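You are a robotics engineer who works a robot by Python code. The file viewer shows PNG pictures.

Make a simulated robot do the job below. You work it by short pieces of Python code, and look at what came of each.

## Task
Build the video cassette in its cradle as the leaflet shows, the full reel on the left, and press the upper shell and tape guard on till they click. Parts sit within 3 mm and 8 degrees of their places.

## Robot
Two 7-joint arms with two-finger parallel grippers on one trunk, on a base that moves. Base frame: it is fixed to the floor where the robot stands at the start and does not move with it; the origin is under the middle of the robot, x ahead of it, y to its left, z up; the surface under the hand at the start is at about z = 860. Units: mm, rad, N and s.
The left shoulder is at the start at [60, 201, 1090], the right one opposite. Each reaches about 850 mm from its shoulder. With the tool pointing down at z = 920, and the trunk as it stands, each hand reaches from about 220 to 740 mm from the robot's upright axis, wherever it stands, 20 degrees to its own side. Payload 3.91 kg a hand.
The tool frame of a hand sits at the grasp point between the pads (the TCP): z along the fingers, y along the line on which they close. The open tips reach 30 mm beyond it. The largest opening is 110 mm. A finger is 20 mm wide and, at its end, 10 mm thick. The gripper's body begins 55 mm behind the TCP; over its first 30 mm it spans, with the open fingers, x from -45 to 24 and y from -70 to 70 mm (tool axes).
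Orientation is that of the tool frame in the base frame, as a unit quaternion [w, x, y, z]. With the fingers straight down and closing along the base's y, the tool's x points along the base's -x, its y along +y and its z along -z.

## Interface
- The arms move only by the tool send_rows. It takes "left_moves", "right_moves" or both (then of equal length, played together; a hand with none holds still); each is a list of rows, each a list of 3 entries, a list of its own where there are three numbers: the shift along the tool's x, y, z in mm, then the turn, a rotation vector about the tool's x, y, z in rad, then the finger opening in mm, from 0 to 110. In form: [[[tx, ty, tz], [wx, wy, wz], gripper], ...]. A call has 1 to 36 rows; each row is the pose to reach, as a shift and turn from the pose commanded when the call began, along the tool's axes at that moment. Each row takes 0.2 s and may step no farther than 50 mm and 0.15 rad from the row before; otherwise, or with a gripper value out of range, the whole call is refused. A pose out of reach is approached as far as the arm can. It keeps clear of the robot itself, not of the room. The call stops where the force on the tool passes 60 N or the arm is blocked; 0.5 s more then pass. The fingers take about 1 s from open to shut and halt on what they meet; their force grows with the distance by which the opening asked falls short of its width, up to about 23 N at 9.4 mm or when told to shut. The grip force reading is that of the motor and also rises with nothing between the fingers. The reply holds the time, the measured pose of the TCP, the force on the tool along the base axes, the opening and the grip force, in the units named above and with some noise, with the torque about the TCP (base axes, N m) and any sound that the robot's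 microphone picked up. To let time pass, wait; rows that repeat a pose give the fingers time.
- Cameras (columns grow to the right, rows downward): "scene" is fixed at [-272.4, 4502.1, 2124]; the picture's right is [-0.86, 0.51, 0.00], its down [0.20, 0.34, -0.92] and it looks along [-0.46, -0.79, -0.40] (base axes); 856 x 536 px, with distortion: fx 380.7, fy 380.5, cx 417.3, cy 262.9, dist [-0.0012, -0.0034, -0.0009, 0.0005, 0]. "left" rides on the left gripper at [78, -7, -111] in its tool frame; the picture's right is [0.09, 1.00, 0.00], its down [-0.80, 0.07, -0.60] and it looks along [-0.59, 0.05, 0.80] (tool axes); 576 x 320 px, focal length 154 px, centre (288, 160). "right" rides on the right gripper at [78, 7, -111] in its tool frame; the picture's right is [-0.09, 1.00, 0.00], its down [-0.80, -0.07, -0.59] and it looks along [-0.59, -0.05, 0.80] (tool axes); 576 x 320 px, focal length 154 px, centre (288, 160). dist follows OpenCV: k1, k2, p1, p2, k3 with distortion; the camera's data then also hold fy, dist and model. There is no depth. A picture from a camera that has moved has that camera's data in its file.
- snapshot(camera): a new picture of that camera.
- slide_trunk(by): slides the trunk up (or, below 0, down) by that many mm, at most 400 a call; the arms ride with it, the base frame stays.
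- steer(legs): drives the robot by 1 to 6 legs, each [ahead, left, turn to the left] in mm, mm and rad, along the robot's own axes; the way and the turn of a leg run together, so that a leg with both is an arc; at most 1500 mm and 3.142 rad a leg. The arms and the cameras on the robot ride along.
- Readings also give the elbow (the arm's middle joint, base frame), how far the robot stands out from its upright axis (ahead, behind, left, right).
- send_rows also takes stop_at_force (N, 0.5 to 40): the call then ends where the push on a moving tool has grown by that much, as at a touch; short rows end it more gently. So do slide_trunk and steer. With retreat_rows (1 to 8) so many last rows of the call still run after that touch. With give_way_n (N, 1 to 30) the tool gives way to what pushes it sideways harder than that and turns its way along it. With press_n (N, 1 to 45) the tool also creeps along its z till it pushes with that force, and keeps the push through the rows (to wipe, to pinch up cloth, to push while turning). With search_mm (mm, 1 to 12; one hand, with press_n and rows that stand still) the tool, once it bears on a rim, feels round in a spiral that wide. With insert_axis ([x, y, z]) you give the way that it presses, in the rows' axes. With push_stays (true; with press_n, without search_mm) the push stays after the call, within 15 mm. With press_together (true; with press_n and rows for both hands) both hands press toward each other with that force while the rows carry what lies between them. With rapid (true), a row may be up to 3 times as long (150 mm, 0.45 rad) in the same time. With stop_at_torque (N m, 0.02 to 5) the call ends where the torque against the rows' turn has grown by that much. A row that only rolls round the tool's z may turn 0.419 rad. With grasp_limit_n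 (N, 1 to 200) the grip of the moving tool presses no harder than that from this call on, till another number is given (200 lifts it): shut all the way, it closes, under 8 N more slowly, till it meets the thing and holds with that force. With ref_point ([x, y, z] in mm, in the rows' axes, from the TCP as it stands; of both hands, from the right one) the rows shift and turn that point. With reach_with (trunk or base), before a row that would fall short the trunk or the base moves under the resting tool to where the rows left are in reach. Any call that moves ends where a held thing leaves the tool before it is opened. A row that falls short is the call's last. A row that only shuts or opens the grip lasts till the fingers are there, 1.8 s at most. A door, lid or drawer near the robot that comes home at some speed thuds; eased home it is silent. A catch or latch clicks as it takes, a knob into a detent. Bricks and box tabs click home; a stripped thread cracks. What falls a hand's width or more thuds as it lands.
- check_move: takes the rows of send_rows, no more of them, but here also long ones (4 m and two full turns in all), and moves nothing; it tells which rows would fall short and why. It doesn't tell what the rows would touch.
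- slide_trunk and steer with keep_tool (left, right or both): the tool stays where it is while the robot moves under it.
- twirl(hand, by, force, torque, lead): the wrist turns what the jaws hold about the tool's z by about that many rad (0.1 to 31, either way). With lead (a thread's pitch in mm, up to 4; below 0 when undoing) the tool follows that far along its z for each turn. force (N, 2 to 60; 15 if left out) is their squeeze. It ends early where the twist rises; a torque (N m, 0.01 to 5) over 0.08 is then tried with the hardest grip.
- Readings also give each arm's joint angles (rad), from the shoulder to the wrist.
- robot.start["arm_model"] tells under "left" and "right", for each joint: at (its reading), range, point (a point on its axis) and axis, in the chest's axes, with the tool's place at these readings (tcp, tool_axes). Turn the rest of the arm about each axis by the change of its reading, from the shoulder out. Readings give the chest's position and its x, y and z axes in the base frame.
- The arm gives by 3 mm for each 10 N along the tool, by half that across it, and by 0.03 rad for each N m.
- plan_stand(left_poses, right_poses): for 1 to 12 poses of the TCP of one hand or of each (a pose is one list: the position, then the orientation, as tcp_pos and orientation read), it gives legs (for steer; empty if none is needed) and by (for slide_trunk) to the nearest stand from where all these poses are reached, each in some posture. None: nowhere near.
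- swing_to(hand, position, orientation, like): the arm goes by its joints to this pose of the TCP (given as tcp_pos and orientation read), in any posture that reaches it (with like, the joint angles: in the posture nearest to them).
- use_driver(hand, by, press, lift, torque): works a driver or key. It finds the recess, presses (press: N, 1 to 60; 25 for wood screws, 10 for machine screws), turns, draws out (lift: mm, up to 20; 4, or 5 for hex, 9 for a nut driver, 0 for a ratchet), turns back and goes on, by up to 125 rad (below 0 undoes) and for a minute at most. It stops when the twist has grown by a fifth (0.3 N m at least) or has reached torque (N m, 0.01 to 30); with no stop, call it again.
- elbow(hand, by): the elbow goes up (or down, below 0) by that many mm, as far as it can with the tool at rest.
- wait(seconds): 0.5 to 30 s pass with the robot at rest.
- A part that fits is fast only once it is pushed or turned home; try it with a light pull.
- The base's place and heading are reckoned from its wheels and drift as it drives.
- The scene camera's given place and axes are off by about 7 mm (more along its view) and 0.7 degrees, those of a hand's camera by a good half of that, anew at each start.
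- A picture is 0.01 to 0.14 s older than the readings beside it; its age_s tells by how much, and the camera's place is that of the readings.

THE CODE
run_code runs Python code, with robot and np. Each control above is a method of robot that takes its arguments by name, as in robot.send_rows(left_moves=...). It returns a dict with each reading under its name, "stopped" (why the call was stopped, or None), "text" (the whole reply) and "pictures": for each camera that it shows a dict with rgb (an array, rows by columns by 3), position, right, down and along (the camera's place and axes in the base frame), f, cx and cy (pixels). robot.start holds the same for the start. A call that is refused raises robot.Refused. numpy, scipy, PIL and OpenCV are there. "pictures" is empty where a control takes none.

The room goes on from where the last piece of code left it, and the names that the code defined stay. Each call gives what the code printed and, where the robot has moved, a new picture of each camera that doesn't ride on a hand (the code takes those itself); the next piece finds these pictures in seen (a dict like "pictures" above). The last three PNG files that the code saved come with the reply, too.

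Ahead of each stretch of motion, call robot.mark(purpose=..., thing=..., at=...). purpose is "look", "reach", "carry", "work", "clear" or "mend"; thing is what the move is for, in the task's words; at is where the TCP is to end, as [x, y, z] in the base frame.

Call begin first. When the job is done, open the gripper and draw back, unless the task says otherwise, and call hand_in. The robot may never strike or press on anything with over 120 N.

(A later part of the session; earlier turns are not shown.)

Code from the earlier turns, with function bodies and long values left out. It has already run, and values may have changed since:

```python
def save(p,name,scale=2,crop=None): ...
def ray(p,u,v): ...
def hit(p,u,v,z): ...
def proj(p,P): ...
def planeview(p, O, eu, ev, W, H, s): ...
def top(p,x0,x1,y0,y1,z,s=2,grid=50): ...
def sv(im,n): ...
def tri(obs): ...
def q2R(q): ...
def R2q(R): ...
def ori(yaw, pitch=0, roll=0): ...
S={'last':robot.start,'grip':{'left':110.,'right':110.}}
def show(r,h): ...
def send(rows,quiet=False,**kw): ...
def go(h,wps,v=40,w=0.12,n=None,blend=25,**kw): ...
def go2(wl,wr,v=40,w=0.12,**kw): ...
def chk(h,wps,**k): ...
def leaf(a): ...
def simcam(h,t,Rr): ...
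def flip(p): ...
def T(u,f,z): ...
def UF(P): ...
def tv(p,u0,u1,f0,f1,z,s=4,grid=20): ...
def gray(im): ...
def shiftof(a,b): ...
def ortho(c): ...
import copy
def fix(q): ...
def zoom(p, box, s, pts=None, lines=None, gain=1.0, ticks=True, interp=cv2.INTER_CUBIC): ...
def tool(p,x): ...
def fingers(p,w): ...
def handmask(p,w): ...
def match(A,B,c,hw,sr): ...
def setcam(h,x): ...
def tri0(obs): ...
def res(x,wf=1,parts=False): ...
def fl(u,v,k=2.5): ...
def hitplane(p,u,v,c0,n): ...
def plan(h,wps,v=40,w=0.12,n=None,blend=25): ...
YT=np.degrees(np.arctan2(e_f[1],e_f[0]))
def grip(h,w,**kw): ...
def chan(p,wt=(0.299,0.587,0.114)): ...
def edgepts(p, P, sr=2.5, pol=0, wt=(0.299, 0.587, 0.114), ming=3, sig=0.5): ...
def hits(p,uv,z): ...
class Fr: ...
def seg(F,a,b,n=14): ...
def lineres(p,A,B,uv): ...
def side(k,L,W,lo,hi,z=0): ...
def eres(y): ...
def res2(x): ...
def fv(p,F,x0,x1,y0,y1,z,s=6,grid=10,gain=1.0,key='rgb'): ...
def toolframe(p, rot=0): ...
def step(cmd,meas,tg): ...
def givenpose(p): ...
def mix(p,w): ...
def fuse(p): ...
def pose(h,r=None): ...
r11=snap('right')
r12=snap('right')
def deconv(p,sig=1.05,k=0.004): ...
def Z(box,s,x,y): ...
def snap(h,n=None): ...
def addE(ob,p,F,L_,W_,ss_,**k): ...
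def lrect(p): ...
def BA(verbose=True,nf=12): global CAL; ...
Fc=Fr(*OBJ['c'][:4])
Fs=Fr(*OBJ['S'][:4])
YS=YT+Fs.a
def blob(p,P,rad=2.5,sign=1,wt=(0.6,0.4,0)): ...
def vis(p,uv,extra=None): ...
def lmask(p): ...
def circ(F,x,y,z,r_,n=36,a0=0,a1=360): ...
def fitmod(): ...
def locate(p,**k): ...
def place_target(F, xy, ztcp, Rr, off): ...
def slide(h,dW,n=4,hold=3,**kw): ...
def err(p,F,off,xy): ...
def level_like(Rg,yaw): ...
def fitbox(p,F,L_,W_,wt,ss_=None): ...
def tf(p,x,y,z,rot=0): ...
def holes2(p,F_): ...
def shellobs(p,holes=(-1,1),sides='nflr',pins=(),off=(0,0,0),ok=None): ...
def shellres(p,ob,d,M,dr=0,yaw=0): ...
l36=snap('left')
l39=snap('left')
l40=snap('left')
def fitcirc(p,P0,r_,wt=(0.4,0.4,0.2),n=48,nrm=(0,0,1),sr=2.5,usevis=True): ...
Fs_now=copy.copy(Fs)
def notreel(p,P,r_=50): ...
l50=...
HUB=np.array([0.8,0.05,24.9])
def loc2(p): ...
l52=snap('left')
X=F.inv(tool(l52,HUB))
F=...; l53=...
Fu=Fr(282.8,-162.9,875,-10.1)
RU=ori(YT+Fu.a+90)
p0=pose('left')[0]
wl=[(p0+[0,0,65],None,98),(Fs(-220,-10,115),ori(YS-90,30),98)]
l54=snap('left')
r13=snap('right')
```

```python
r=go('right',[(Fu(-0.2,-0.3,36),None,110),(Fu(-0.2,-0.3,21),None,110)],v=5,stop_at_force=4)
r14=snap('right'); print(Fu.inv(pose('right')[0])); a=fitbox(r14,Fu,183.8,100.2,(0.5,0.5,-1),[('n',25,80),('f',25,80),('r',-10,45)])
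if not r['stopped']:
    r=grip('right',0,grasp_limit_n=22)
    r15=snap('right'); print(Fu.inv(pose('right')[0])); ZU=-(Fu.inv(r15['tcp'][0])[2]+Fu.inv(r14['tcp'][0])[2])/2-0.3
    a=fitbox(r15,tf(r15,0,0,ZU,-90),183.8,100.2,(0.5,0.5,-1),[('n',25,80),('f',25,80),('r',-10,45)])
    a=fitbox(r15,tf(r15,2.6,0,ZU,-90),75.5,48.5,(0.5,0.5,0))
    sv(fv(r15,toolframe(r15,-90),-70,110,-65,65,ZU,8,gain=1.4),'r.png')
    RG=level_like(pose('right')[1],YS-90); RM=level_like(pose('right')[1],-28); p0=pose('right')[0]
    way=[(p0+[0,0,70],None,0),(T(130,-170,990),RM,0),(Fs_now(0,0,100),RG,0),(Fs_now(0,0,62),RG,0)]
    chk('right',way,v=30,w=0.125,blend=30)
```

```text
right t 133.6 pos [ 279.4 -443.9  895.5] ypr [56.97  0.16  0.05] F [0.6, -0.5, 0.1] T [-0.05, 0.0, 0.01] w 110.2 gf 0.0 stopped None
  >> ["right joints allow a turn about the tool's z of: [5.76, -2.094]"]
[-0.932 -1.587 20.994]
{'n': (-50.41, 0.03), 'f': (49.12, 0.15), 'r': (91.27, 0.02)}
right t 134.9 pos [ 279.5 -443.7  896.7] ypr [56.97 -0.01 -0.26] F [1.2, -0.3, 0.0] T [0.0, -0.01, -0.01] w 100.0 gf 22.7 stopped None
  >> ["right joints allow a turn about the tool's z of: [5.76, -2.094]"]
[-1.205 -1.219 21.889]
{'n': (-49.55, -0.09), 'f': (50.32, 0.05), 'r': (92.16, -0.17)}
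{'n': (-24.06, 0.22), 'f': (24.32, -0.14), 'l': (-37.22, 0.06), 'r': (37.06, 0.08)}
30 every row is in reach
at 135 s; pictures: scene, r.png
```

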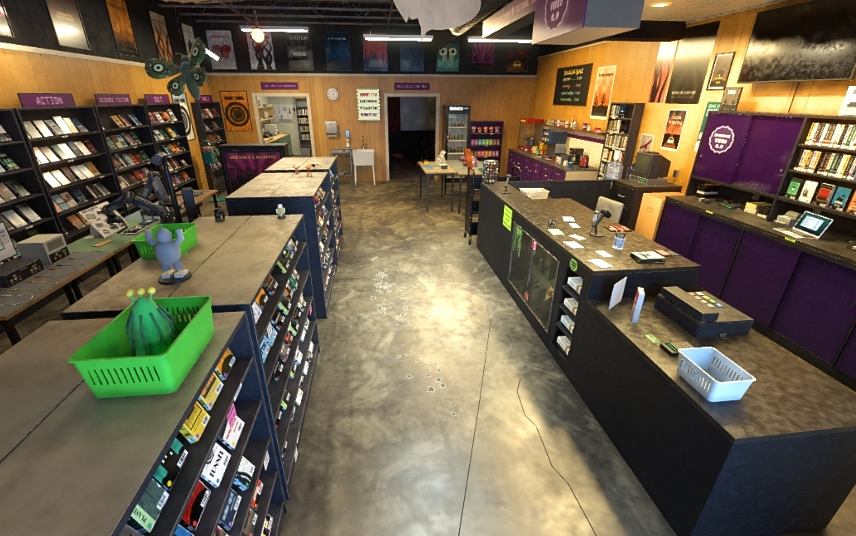

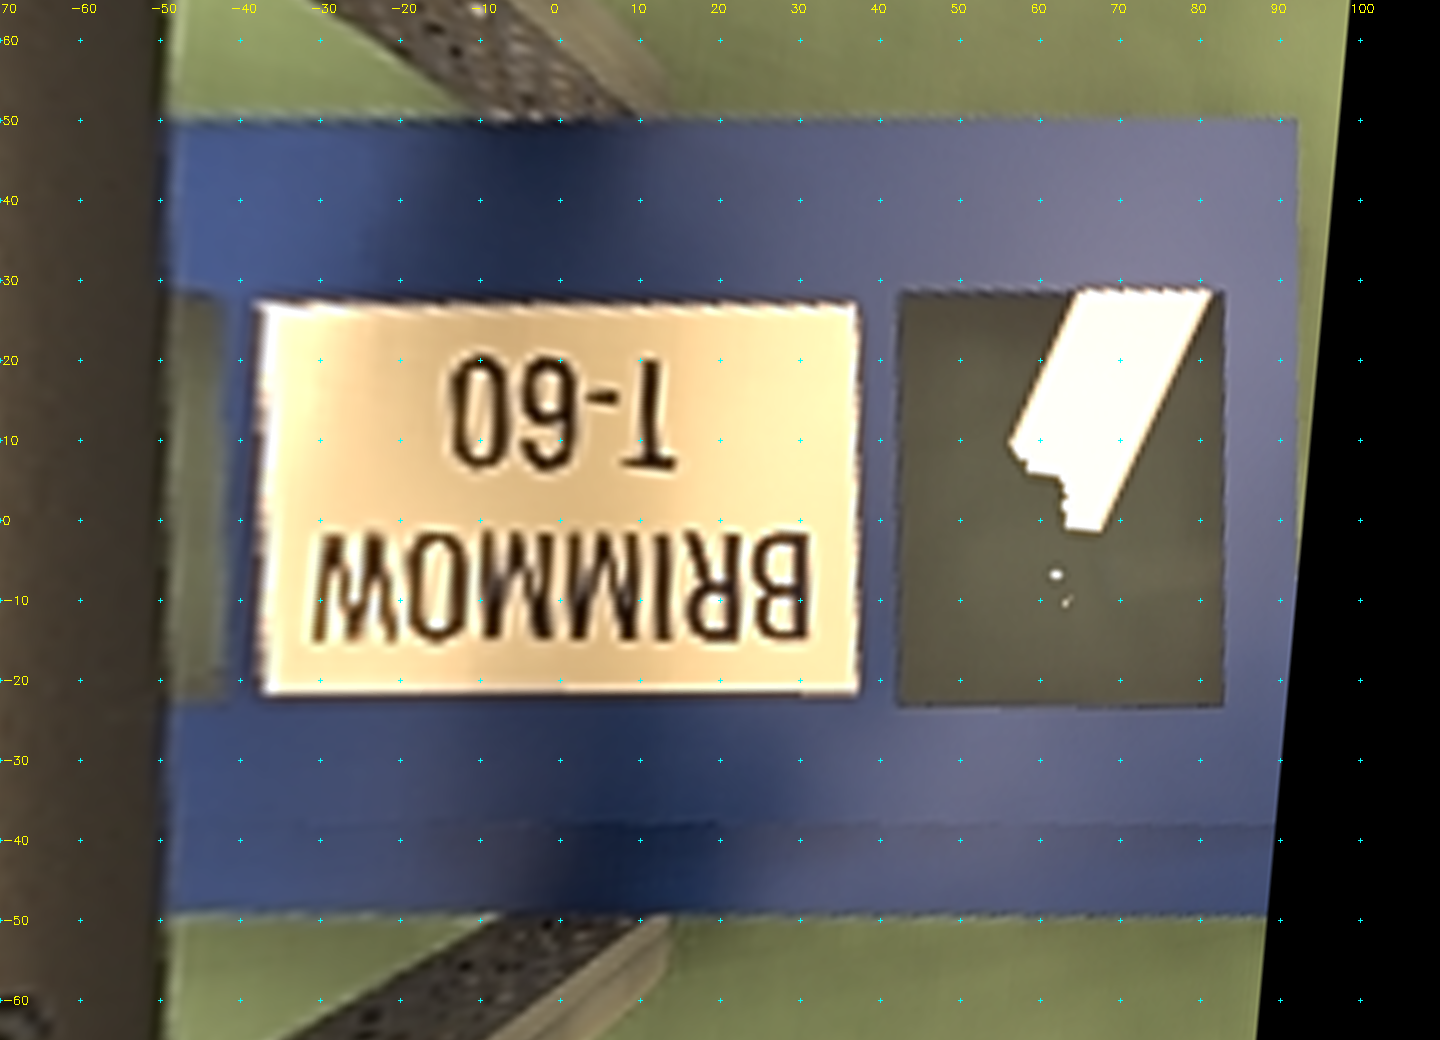

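```python
robot.mark(purpose='carry',thing='upper shell',at=Fs_now(0,0,35).tolist())
r=go('right',way,v=30,w=0.125,blend=30)
r16=snap('right'); l55=snap('left'); print(Fs_now.inv(pose('right')[0]))
Fc0=Fr(Fc.par[0],Fc.par[1],Fc.par[2],Fc.a); Fc1=Fr(Fc.par[0],Fc.par[1],Fs.par[2],Fc.a)
for p in (l39,l40,l36):
    a=fitbox(p,Fc0,229.8,149.5,(1,0,0),[('l',-65,-20),('r',-65,-20)]); b=fitbox(p,Fc1,183.8,100.2,(0.5,0.5,-1),[('l',-25,15),('r',-25,15)])
    print('dx',(b['l'][0]+b['r'][0]-a['l'][0]-a['r'][0])/2)
for p in (l50,l52,l53):
    a=fitbox(p,Fc0,229.8,149.5,(1,0,0),[('n',-50,30),('f',-55,30)]); b=fitbox(p,Fc1,183.8,100.2,(0.5,0.5,-1),[('n',-50,25),('f',-55,25)])
    print('dy',(b['n'][0]+b['f'][0]-a['n'][0]-a['f'][0])/2,'yaw',(b['n'][1]+b['f'][1]-a['n'][1]-a['f'][1])/2)
save(flip(r16),'r.png',2.5); sv(zoom(l55,(225,100,355,190),11,gain=1.6),'l.png'); sv(fv(r16,Fc0,-120,90,-85,85,0,6),'s.png')
```

```text
right t 141.9 pos [ 389.1 -158.1  946.4] ypr [-114.24    0.23   -0.28] F [0.6, -0.1, -0.8] T [-0.02, 0.0, 0.01] w 100.0 gf 22.9 stopped None
  >> ["right joints allow a turn about the tool's z of: [1.92, -6.109]"]
[ 1.059  1.734 61.303]
{'l': (-114.89, 0.11), 'r': (115.11, 0.14)}
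{'l': (-90.82, 0.0), 'r': (92.29, 0.06)}
dx 0.6250000000000071
{'l': (-116.16, 0.22), 'r': (114.29, 0.02)}
{'l': (-92.12, 0.03), 'r': (91.4, -0.08)}
dx 0.5749999999999957
{'l': (-114.69, 0.11), 'r': (114.6, 0.07)}
{'l': (-90.76, 0.33), 'r': (91.74, -0.19)}
dx 0.5349999999999966
{'n': (-74.26, -0.28), 'f': (75.62, -0.05)}
{'n': (-49.99, 0.13), 'f': (50.22, -0.33)}
dy -0.5649999999999977 yaw 0.065
{'n': (-73.47, 0.11), 'f': (75.84, 0.09)}
{'n': (-49.25, 0.19), 'f': (50.61, -0.13)}
dy -0.5050000000000026 yaw -0.07
{'n': (-73.5, 0.11), 'f': (75.84, 0.03)}
{'n': (-49.27, 0.07), 'f': (50.7, 0.11)}
dy -0.4549999999999983 yaw 0.019999999999999997
at 142 s; pictures: scene, r.png, l.png, s.png
```

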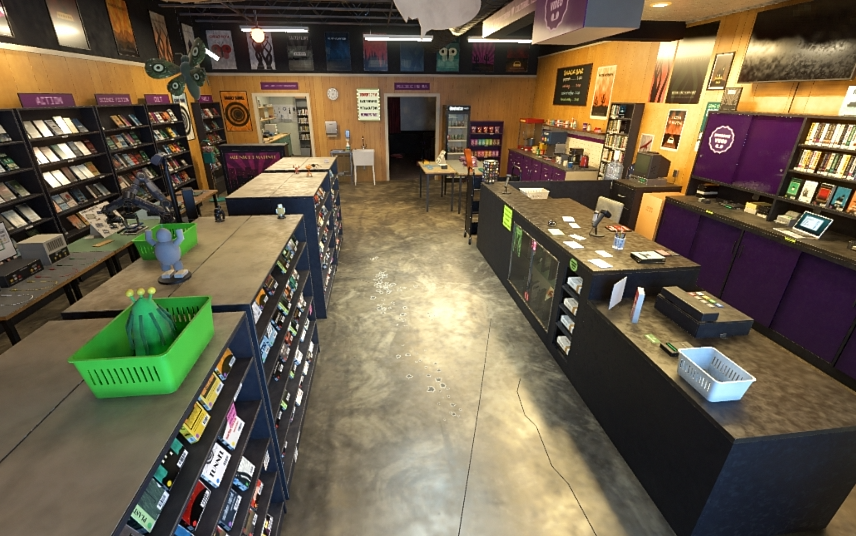

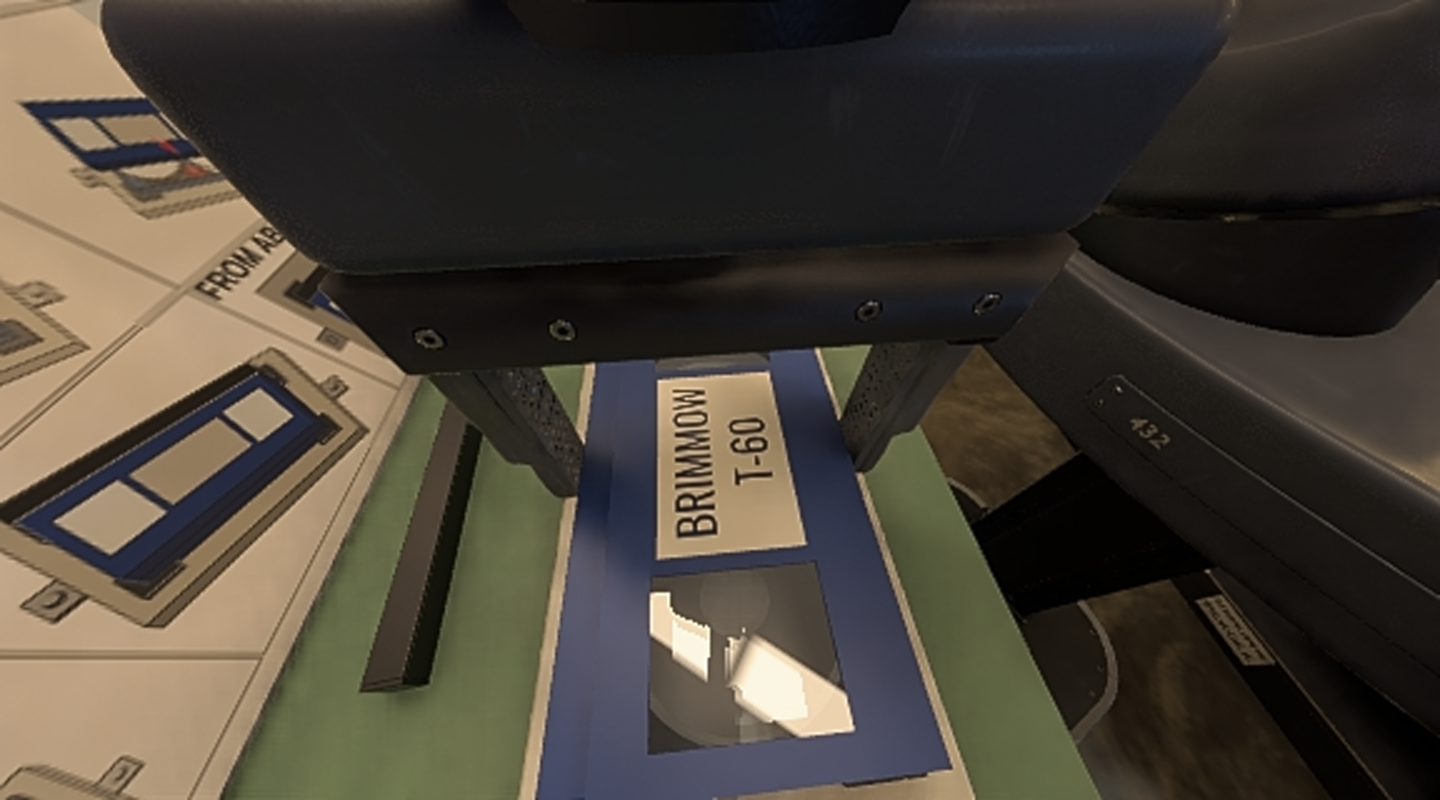

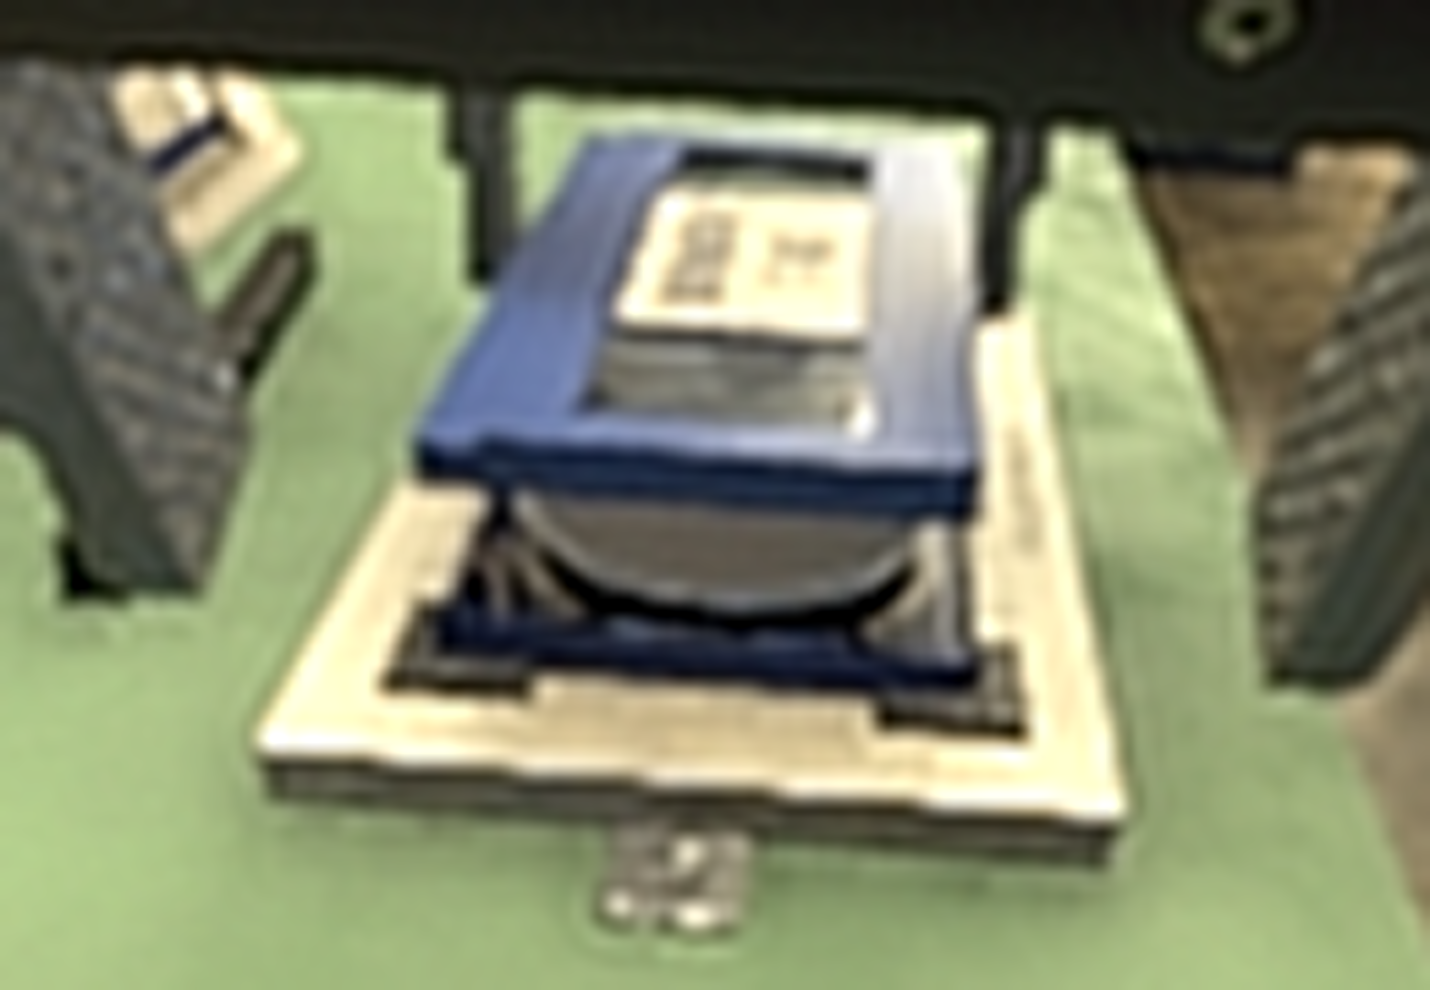

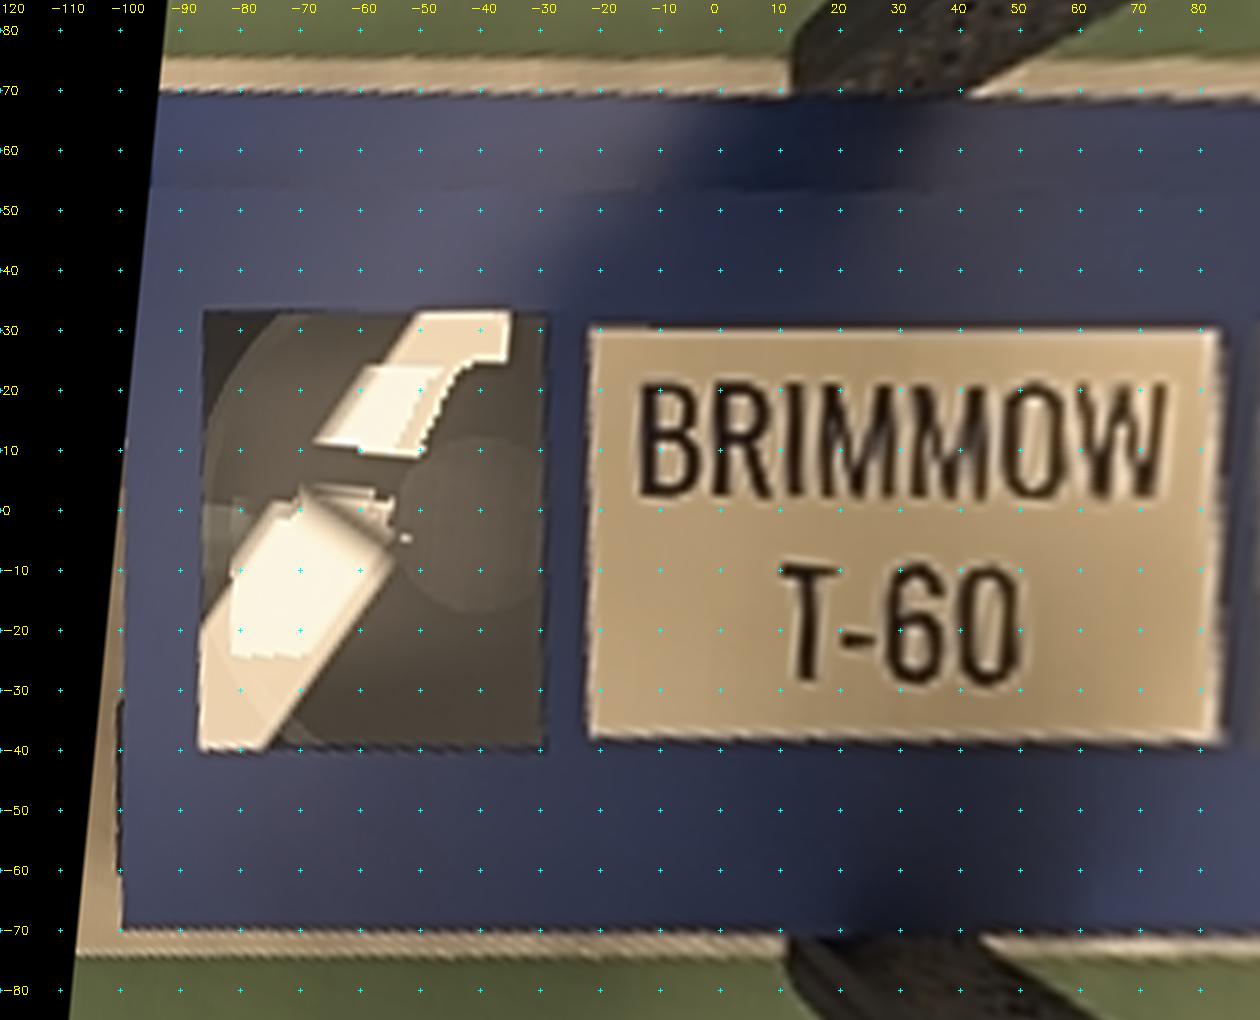

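```python
Fb4=Fr(Fc.par[0],Fc.par[1],Fc.par[2]+4.5,Fc.a)
for p in (l39,l36): fitbox(p,Fb4,200.5,118,(0.6,0.4,0),[('l',-56,-36),('r',-56,-36)])
fitbox(r11,Fb4,200.5,118,(0.6,0.4,0),[('l',-56,-50),('r',-56,-36)])
def loc3(p):
    a=fitbox(p,Fc0,229.8,149.5,(1,0,0),[('n',-85,-5),('f',-85,-5)]); yaw=(a['n'][1]+a['f'][1])/2; dy=(a['n'][0]+a['f'][0])/2+np.radians(yaw)*45
    b=fitbox(p,Fb4,200.5,118,(0.6,0.4,0),[('l',-56,-36)])
    c,rr=fitcirc(p,Fc0(-44.6,-1.8,20.5),13.2,usevis=False,sr=1.5); c=Fc0.inv(c); print('hub',c,rr,'dx hub',c[0]+44.6,'dx bracket',b.get('l',[np.nan])[0]+100.2,'dy',dy,'yaw',yaw)
    dx=b['l'][0]+100.2
    F=Fr(*UF(Fc0(dx+0.57,dy-0.5,0))[:2],Fs.par[2],Fc.a+yaw); X=F.inv(tool(p,UOFF)); Y=F.inv(tool(p,UOFF+[-100,0,0]))-X
    print('upper shell top centre',X,'yaw',np.degrees(np.arctan2(Y[1],Y[0])),'slope',Y[2]); return F
UOFF=np.array([0.2,0,-ZU]); print(ZU)
fitbox(r16,tf(r16,2.6,0,ZU,-90),75.5,48.5,(0.5,0.5,0))
F=loc3(r16)
RG=level_like(r15['tcp'][1],YT+F.a-90); RG=ori(YT+F.a-90,0.07,-0.1)
r=go('right',[(F(0,0,32)-RG.apply(UOFF),RG,0),(F(0,0,20)-RG.apply(UOFF),RG,0)],v=4,stop_at_force=3)
r17=snap('right'); l56=snap('left'); F=loc3(r17)
sv(zoom(l56,(225,100,355,190),11,gain=1.6),'l.png'); sv(fv(r17,F,-120,90,-85,85,-8.3,6),'s.png')
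```

```text
{'l': (-100.35, 0.44), 'r': (100.59, -0.03)}
{'l': (-100.08, 0.48), 'r': (100.01, -0.22)}
{'l': (-100.56, -3.57), 'r': (100.4, -0.07)}
-21.741545024412336
{'n': (-24.05, 0.21), 'f': (24.3, -0.11), 'l': (-37.18, 0.07), 'r': (37.04, 0.01)}
{'n': (-74.19, -0.05), 'f': (75.11, -0.12)}
{'l': (-99.97, 0.15)}
hub [-43.955  -1.21   20.5  ] 12.91871265074223 dx hub 0.6447360131224897 dx bracket 0.23000000000000398 dy 0.39324115611121774 yaw -0.08499999999999999
upper shell top centre [-0.017  2.004 39.561] yaw -0.24008272490958643 slope 0.574199432291266
right t 143.7 pos [ 387.7 -156.2  926. ] ypr [-113.57   -0.16   -0.03] F [0.0, 0.4, -0.1] T [0.03, -0.02, 0.01] w 100.0 gf 22.7 stopped None
  >> ["right joints allow a turn about the tool's z of: [1.92, -6.109]"]
{'n': (-74.53, 0.01), 'f': (73.92, -0.04)}
{}
hub [-45.494  -1.997  20.5  ] 12.899317986866102 dx hub -0.8936470612662291 dx bracket nan dy -0.31678097245096143 yaw -0.015
Traceback (most recent call last):
  File "code70", line 16, in <module>
    r17=snap('right'); l56=snap('left'); F=loc3(r17)
                                           ~~~~^^^^^
  File "code70", line 8, in loc3
    dx=b['l'][0]+100.2
       ~^^^^^
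KeyError: 'l'
at 144 s; pictures: scene
```

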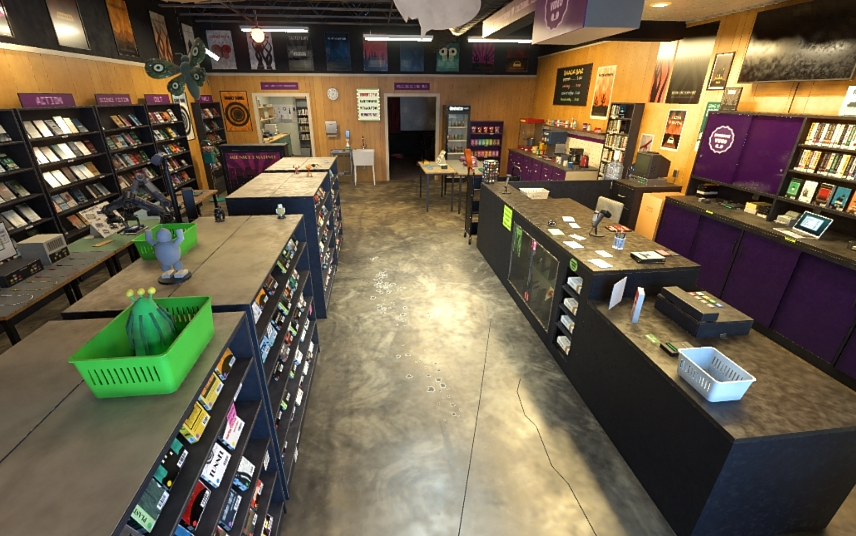

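```python
def loc3(p):
    a=fitbox(p,Fc0,229.8,149.5,(1,0,0),[('n',-85,-5),('f',-85,-5)]); yaw=(a['n'][1]+a['f'][1])/2; dy=(a['n'][0]+a['f'][0])/2+np.radians(yaw)*45
    c,rr=fitcirc(p,Fc0(-44.6,-1.8,20.5),13.0,usevis=False,sr=1.5); c=Fc0.inv(c); dx=c[0]+44.6-0.35; print('hub',c,rr,'dx',dx,'dy',dy,'yaw',yaw)
    F=Fr(*UF(Fc0(dx+0.57,dy-0.5,0))[:2],Fs.par[2],Fc.a+yaw); X=F.inv(tool(p,UOFF)); Y=F.inv(tool(p,UOFF+[-100,0,0]))-X
    print('upper shell top centre',X,'yaw',np.degrees(np.arctan2(Y[1],Y[0])),'slope',Y[2]); return F
F=loc3(r17); fitbox(r17,tf(r17,2.6,0,ZU,-90),75.5,48.5,(0.5,0.5,0)); fitbox(r17,tf(r17,0,0,ZU,-90),183.8,100.2,(0.5,0.5,-1),[('n',25,65),('f',25,65),('r',-10,25)])
sv(zoom(l56,(225,100,355,190),11,gain=1.6),'l.png'); sv(fv(r17,F,-120,90,-85,85,-8.3,6),'s.png')
```

```text
{'n': (-74.53, 0.01), 'f': (73.92, -0.04)}
hub [-45.508  -2.02   20.5  ] 12.856634475815863 dx -1.25779011075837 dy -0.31678097245096143 yaw -0.015
upper shell top centre [ 0.414 -0.006 18.78 ] yaw 0.25437519862167285 slope -0.2549872577062615
{'n': (-24.05, 0.21), 'f': (24.31, -0.08), 'l': (-37.18, 0.07), 'r': (37.04, 0.02)}
{'n': (-49.42, -0.1), 'f': (50.16, 0.1), 'r': (92.13, -0.4)}
at 144 s; pictures: l.png, s.png
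```

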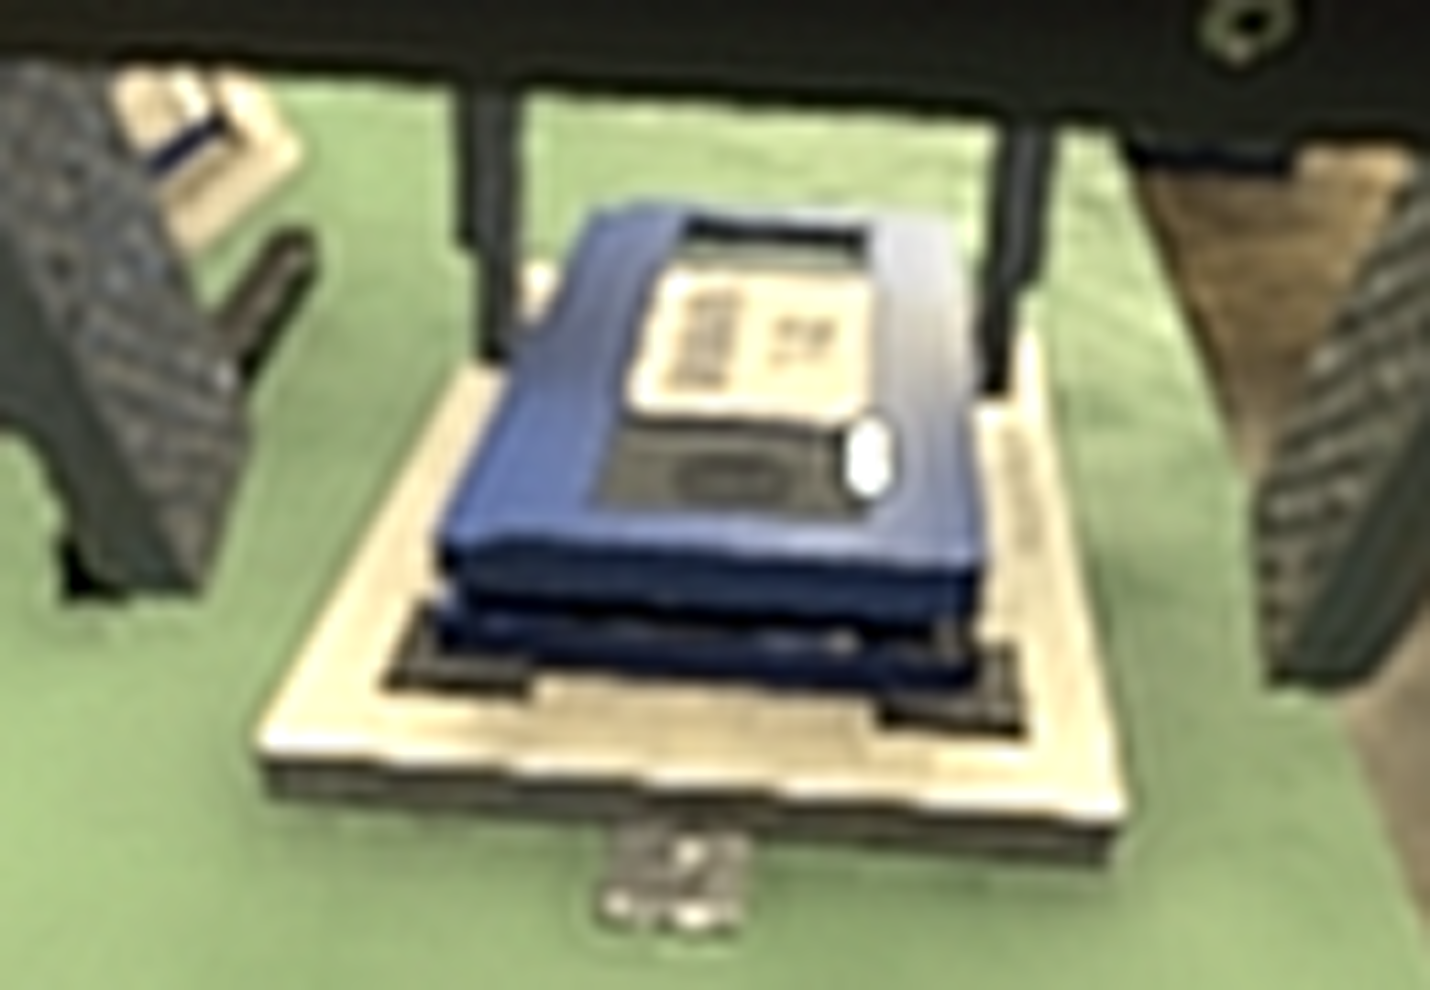

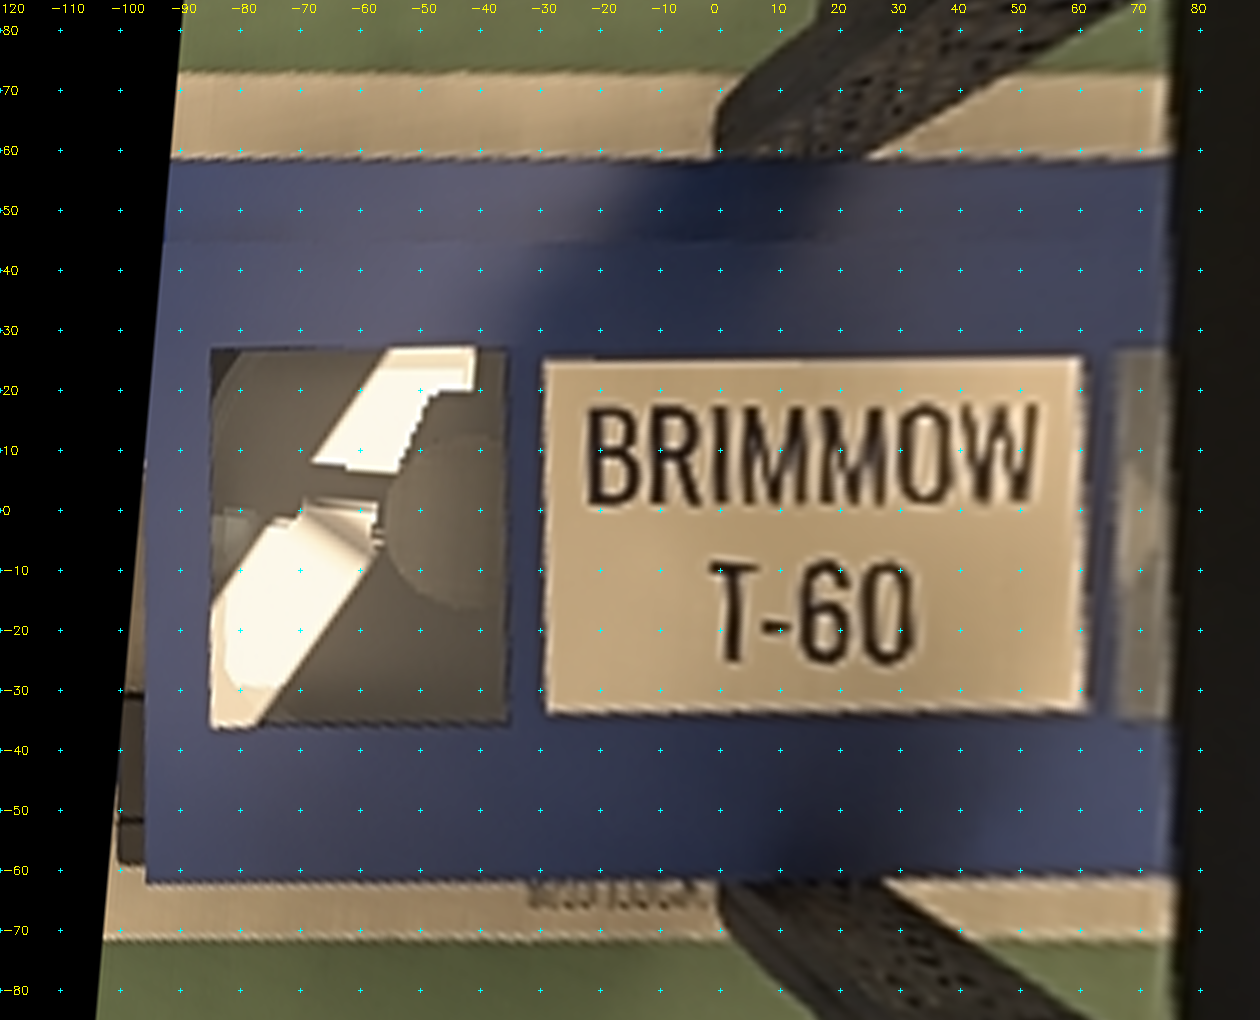

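```python
r=slide('right',np.array([-0.2,0,0])@F.M,n=2,hold=5,press_n=3)
r18=snap('right'); l57=snap('left'); F=loc3(r18); fitbox(r18,tf(r18,2.6,0,ZU,-90),75.5,48.5,(0.5,0.5,0))
sv(zoom(l57,(225,100,355,190),11,gain=1.6),'l.png'); sv(fv(r18,F,-120,90,-85,85,-8.3,6),'s.png')
```

```text
right t 145.5 pos [ 387.1 -157.3  920.6] ypr [-113.67   -0.06   -0.1 ] F [-0.3, -1.1, 1.9] T [-0.15, 0.01, -0.02] w 100.0 gf 22.6 stopped None
  >> ["right joints allow a turn about the tool's z of: [1.92, -6.109]"]
{'n': (-75.44, 0.08), 'f': (74.01, -0.12)}
hub [-44.365  -2.563  20.5  ] 12.974283882956614 dx -0.11547165463782105 dy -0.7307079632679453 yaw -0.019999999999999997
upper shell top centre [ 0.146  0.368 14.694] yaw 0.22173532754437755 slope -0.004644059437282522
{'n': (-24.05, 0.21), 'f': (24.31, -0.09), 'l': (-37.19, 0.08), 'r': (37.04, 0.02)}
at 146 s; pictures: scene, l.png, s.png
```

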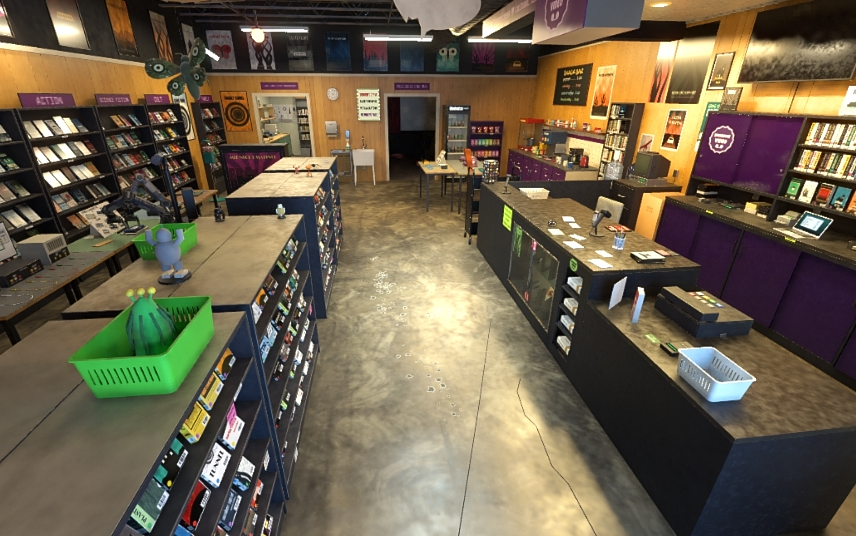

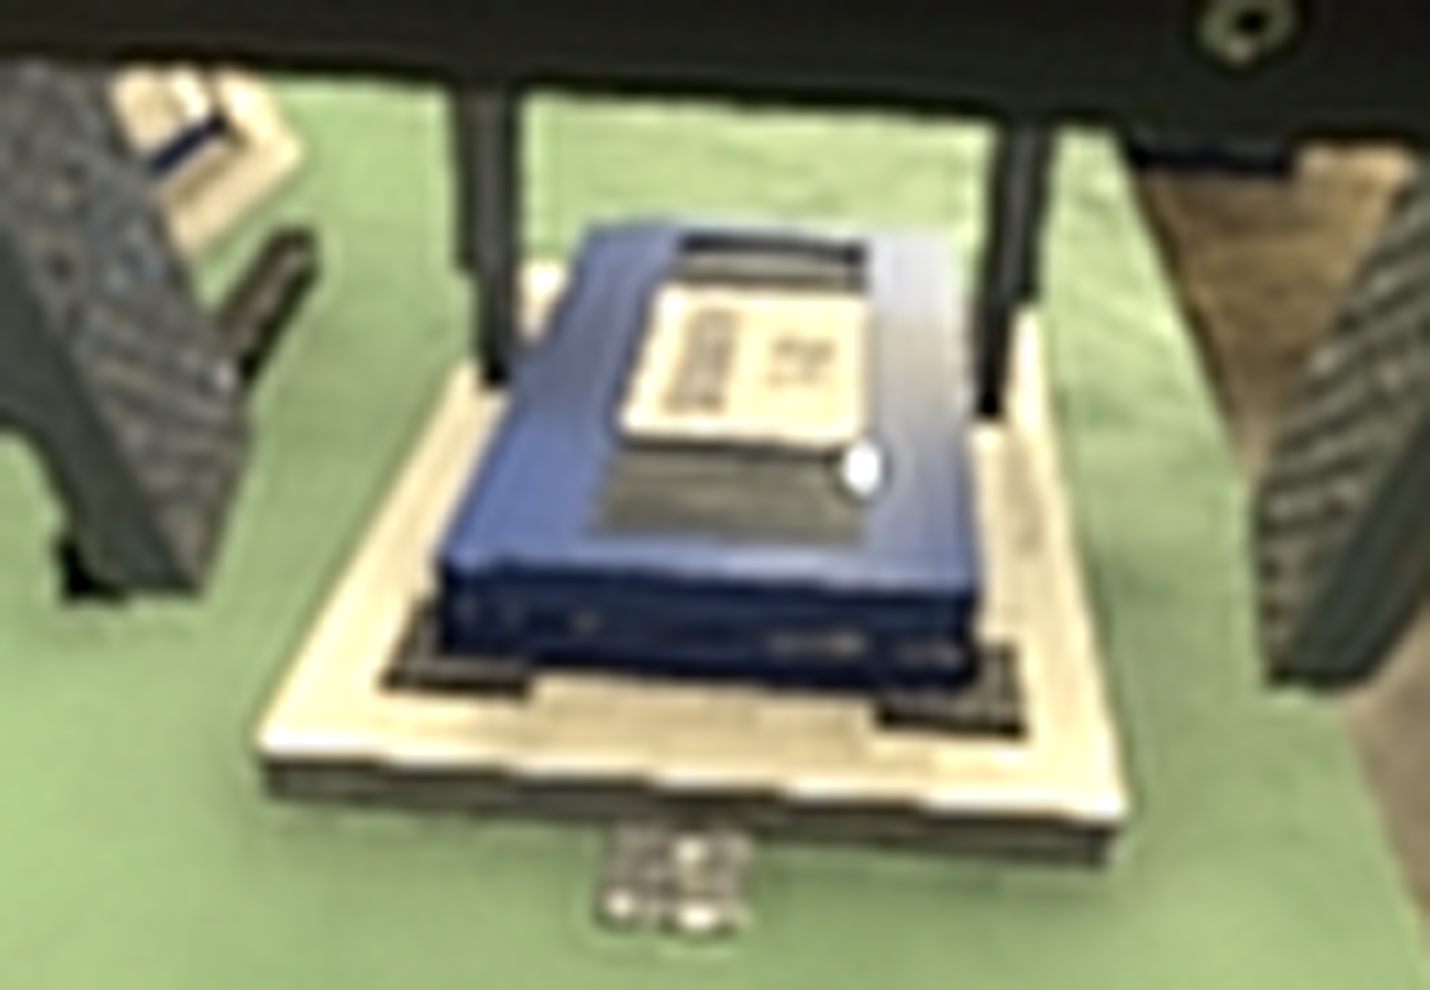

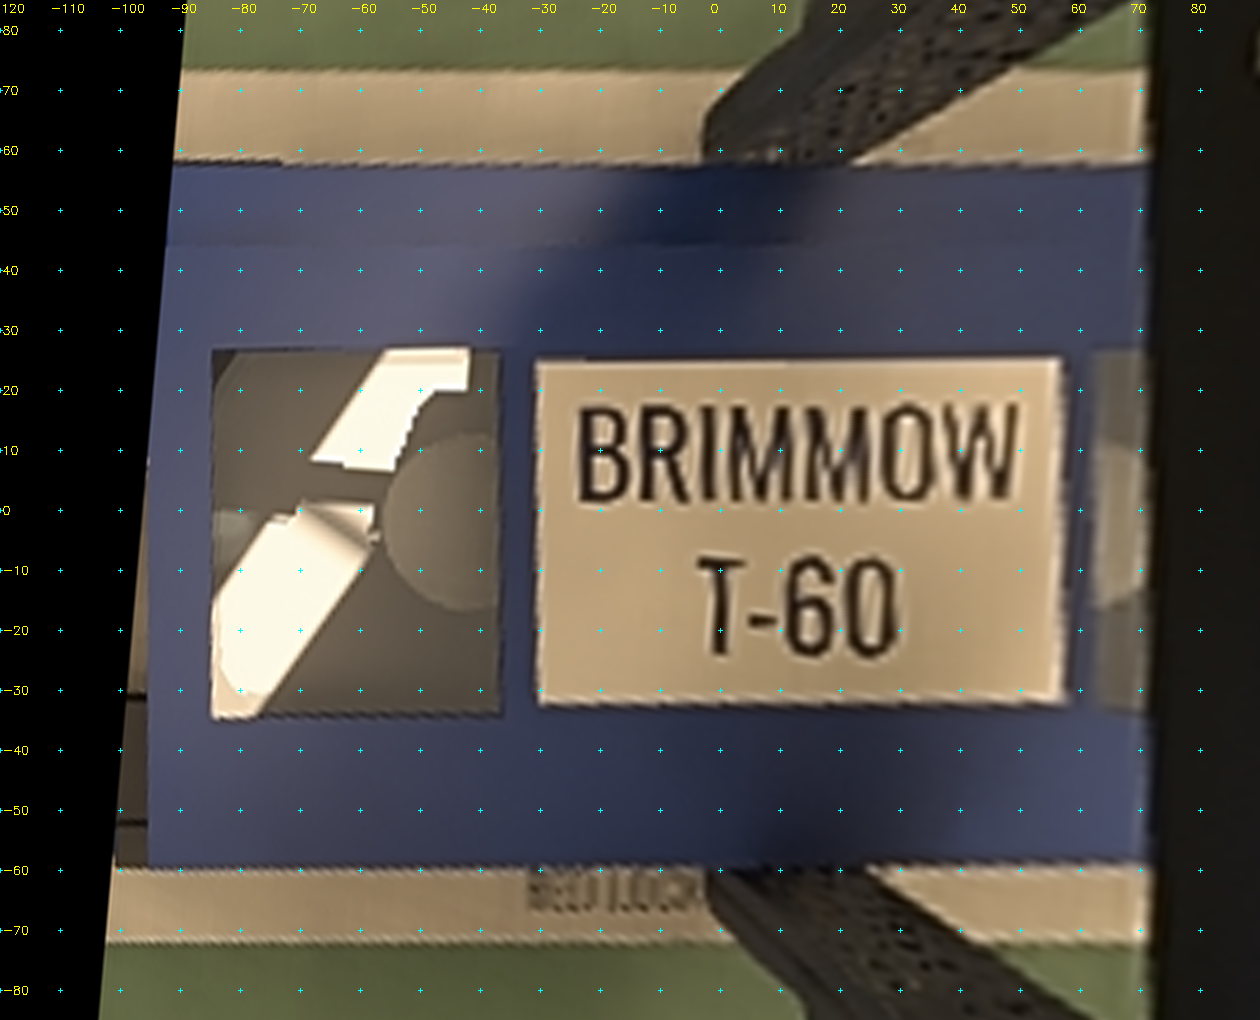

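```python
def slide2(h,dW,yawdeg,n=3,hold=3,**kw):
    Rr=pose(h)[1]; d=Rr.inv().apply(dW); w_=Rr.inv().apply([0,0,np.radians(yawdeg)]); g=S['grip'][h]
    return send({h:[[(d*min(1,(i+1)/n)).tolist(),(w_*min(1,(i+1)/n)).tolist(),g] for i in range(n+hold)]},**kw)
r=slide2('right',np.array([-0.1,-0.5,0])@F.M,-0.25,n=3,hold=4,press_n=3)
r19=snap('right'); l58=snap('left'); F=loc3(r19); fitbox(r19,tf(r19,2.6,0,ZU,-90),75.5,48.5,(0.5,0.5,0))
sv(zoom(l58,(225,100,355,190),11,gain=1.6),'l.png')
```

```text
right t 147.1 pos [ 386.7 -156.3  920.1] ypr [-114.08    0.12    0.19] F [-1.4, -0.6, 4.5] T [-0.04, -0.1, 0.0] w 100.0 gf 22.1 stopped None
  >> ["right joints allow a turn about the tool's z of: [1.92, -6.109]", 'heard: snap']
{'n': (-75.59, 0.05), 'f': (74.01, -0.01)}
hub [-44.894  -2.783  20.5  ] 12.946475612712852 dx -0.6444205578385137 dy -0.7742920367320502 yaw 0.02
upper shell top centre [-0.058 -0.418 13.531] yaw -0.2890302175548351 slope 0.22008913305000988
{'n': (-24.05, 0.21), 'f': (24.3, -0.11), 'l': (-37.21, 0.16), 'r': (37.04, 0.01)}
at 147 s; pictures: scene, l.png
```

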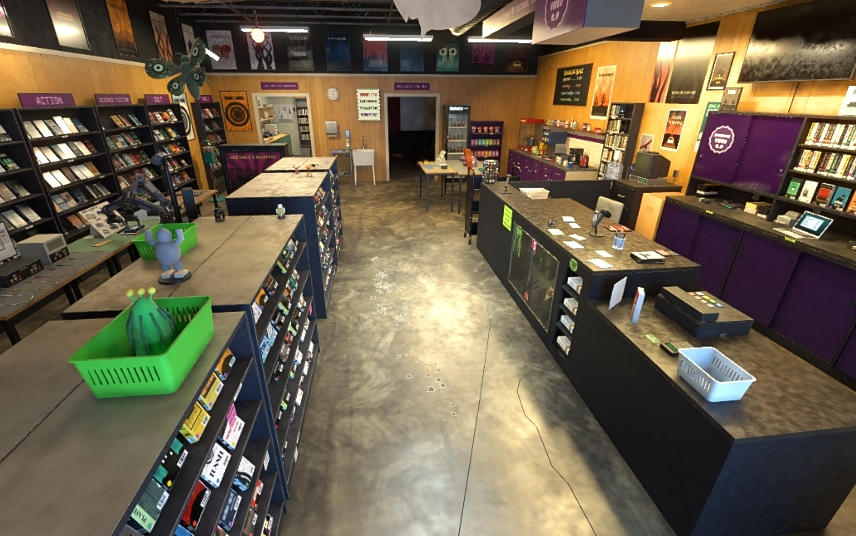

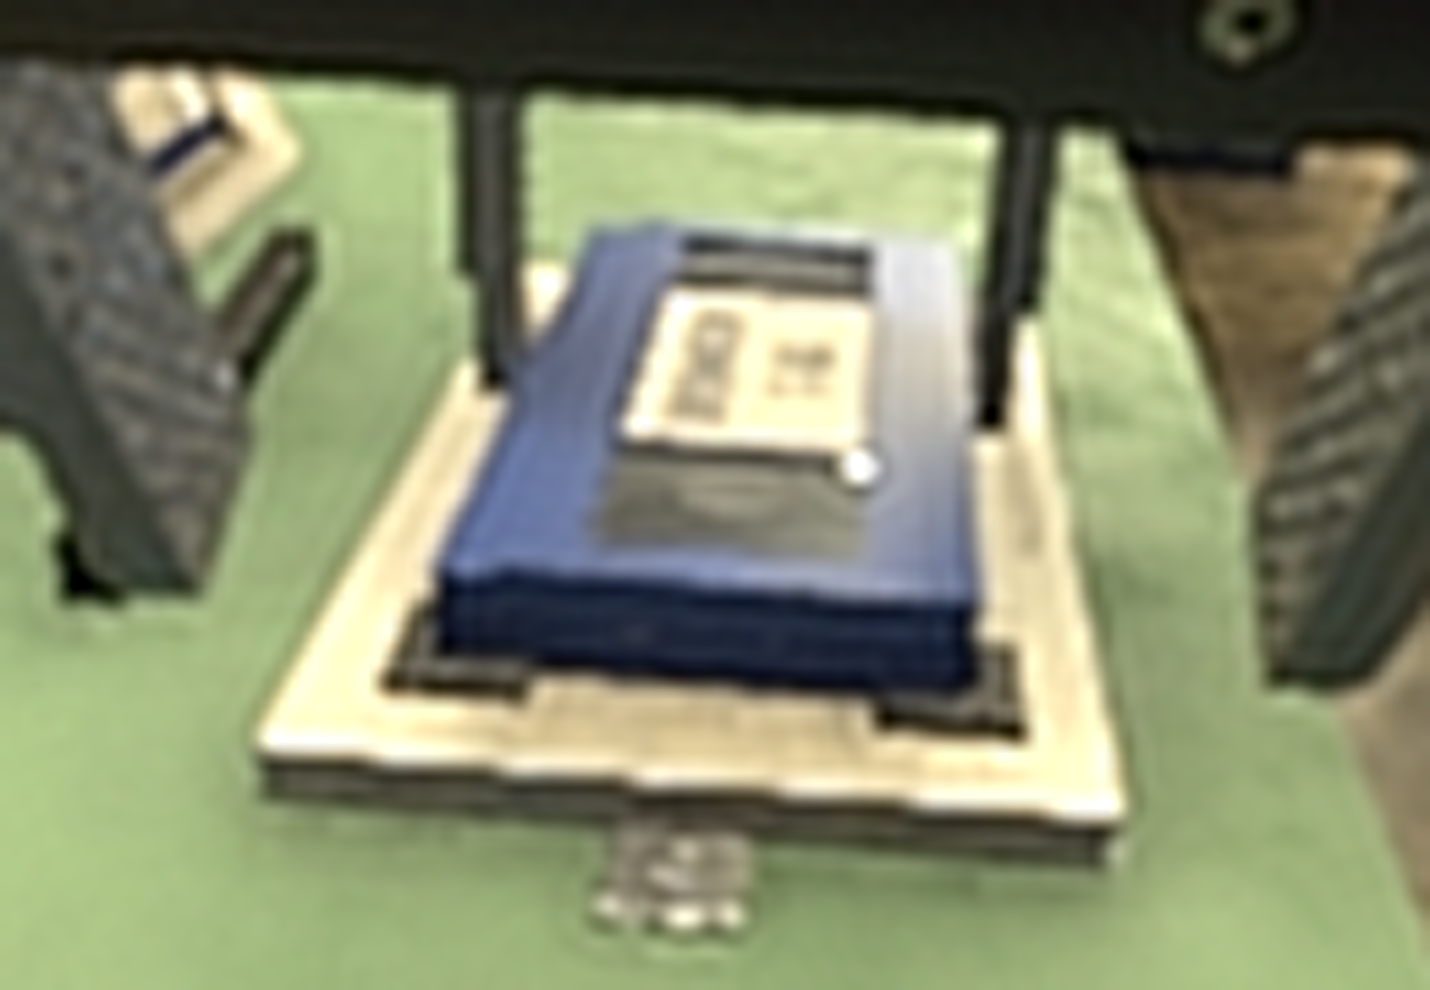

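```python
robot.mark(purpose='work',thing='upper shell',at=(pose('right')[0]-[0,0,1]).tolist())
r=slide('right',np.zeros(3),n=1,hold=4,press_n=16)
r20=snap('right'); l59=snap('left'); F=loc3(r20); fitbox(r20,tf(r20,2.6,0,ZU,-90),75.5,48.5,(0.5,0.5,0))
sv(np.vstack([zoom(p,(255,120,330,150),18,gain=3) for p in (l58,l59)]),'l.png')
```

```text
right t 148.4 pos [ 386.7 -156.3  920.1] ypr [-114.08    0.12    0.19] F [-0.7, 0.5, 12.7] T [-0.05, -0.06, 0.07] w 100.0 gf 23.3 stopped None
  >> ["right joints allow a turn about the tool's z of: [1.92, -6.109]"]
{'n': (-75.58, 0.05), 'f': (74.03, -0.01)}
hub [-44.875  -2.768  20.5  ] 12.953365002881798 dx -0.6248323945348545 dy -0.7592920367320496 yaw 0.02
upper shell top centre [-0.045 -0.412 13.523] yaw -0.28954856358340886 slope 0.2101497134129886
{'n': (-24.05, 0.21), 'f': (24.31, -0.08), 'l': (-37.22, 0.15), 'r': (37.04, 0.01)}
at 148 s; pictures: scene, l.png
```

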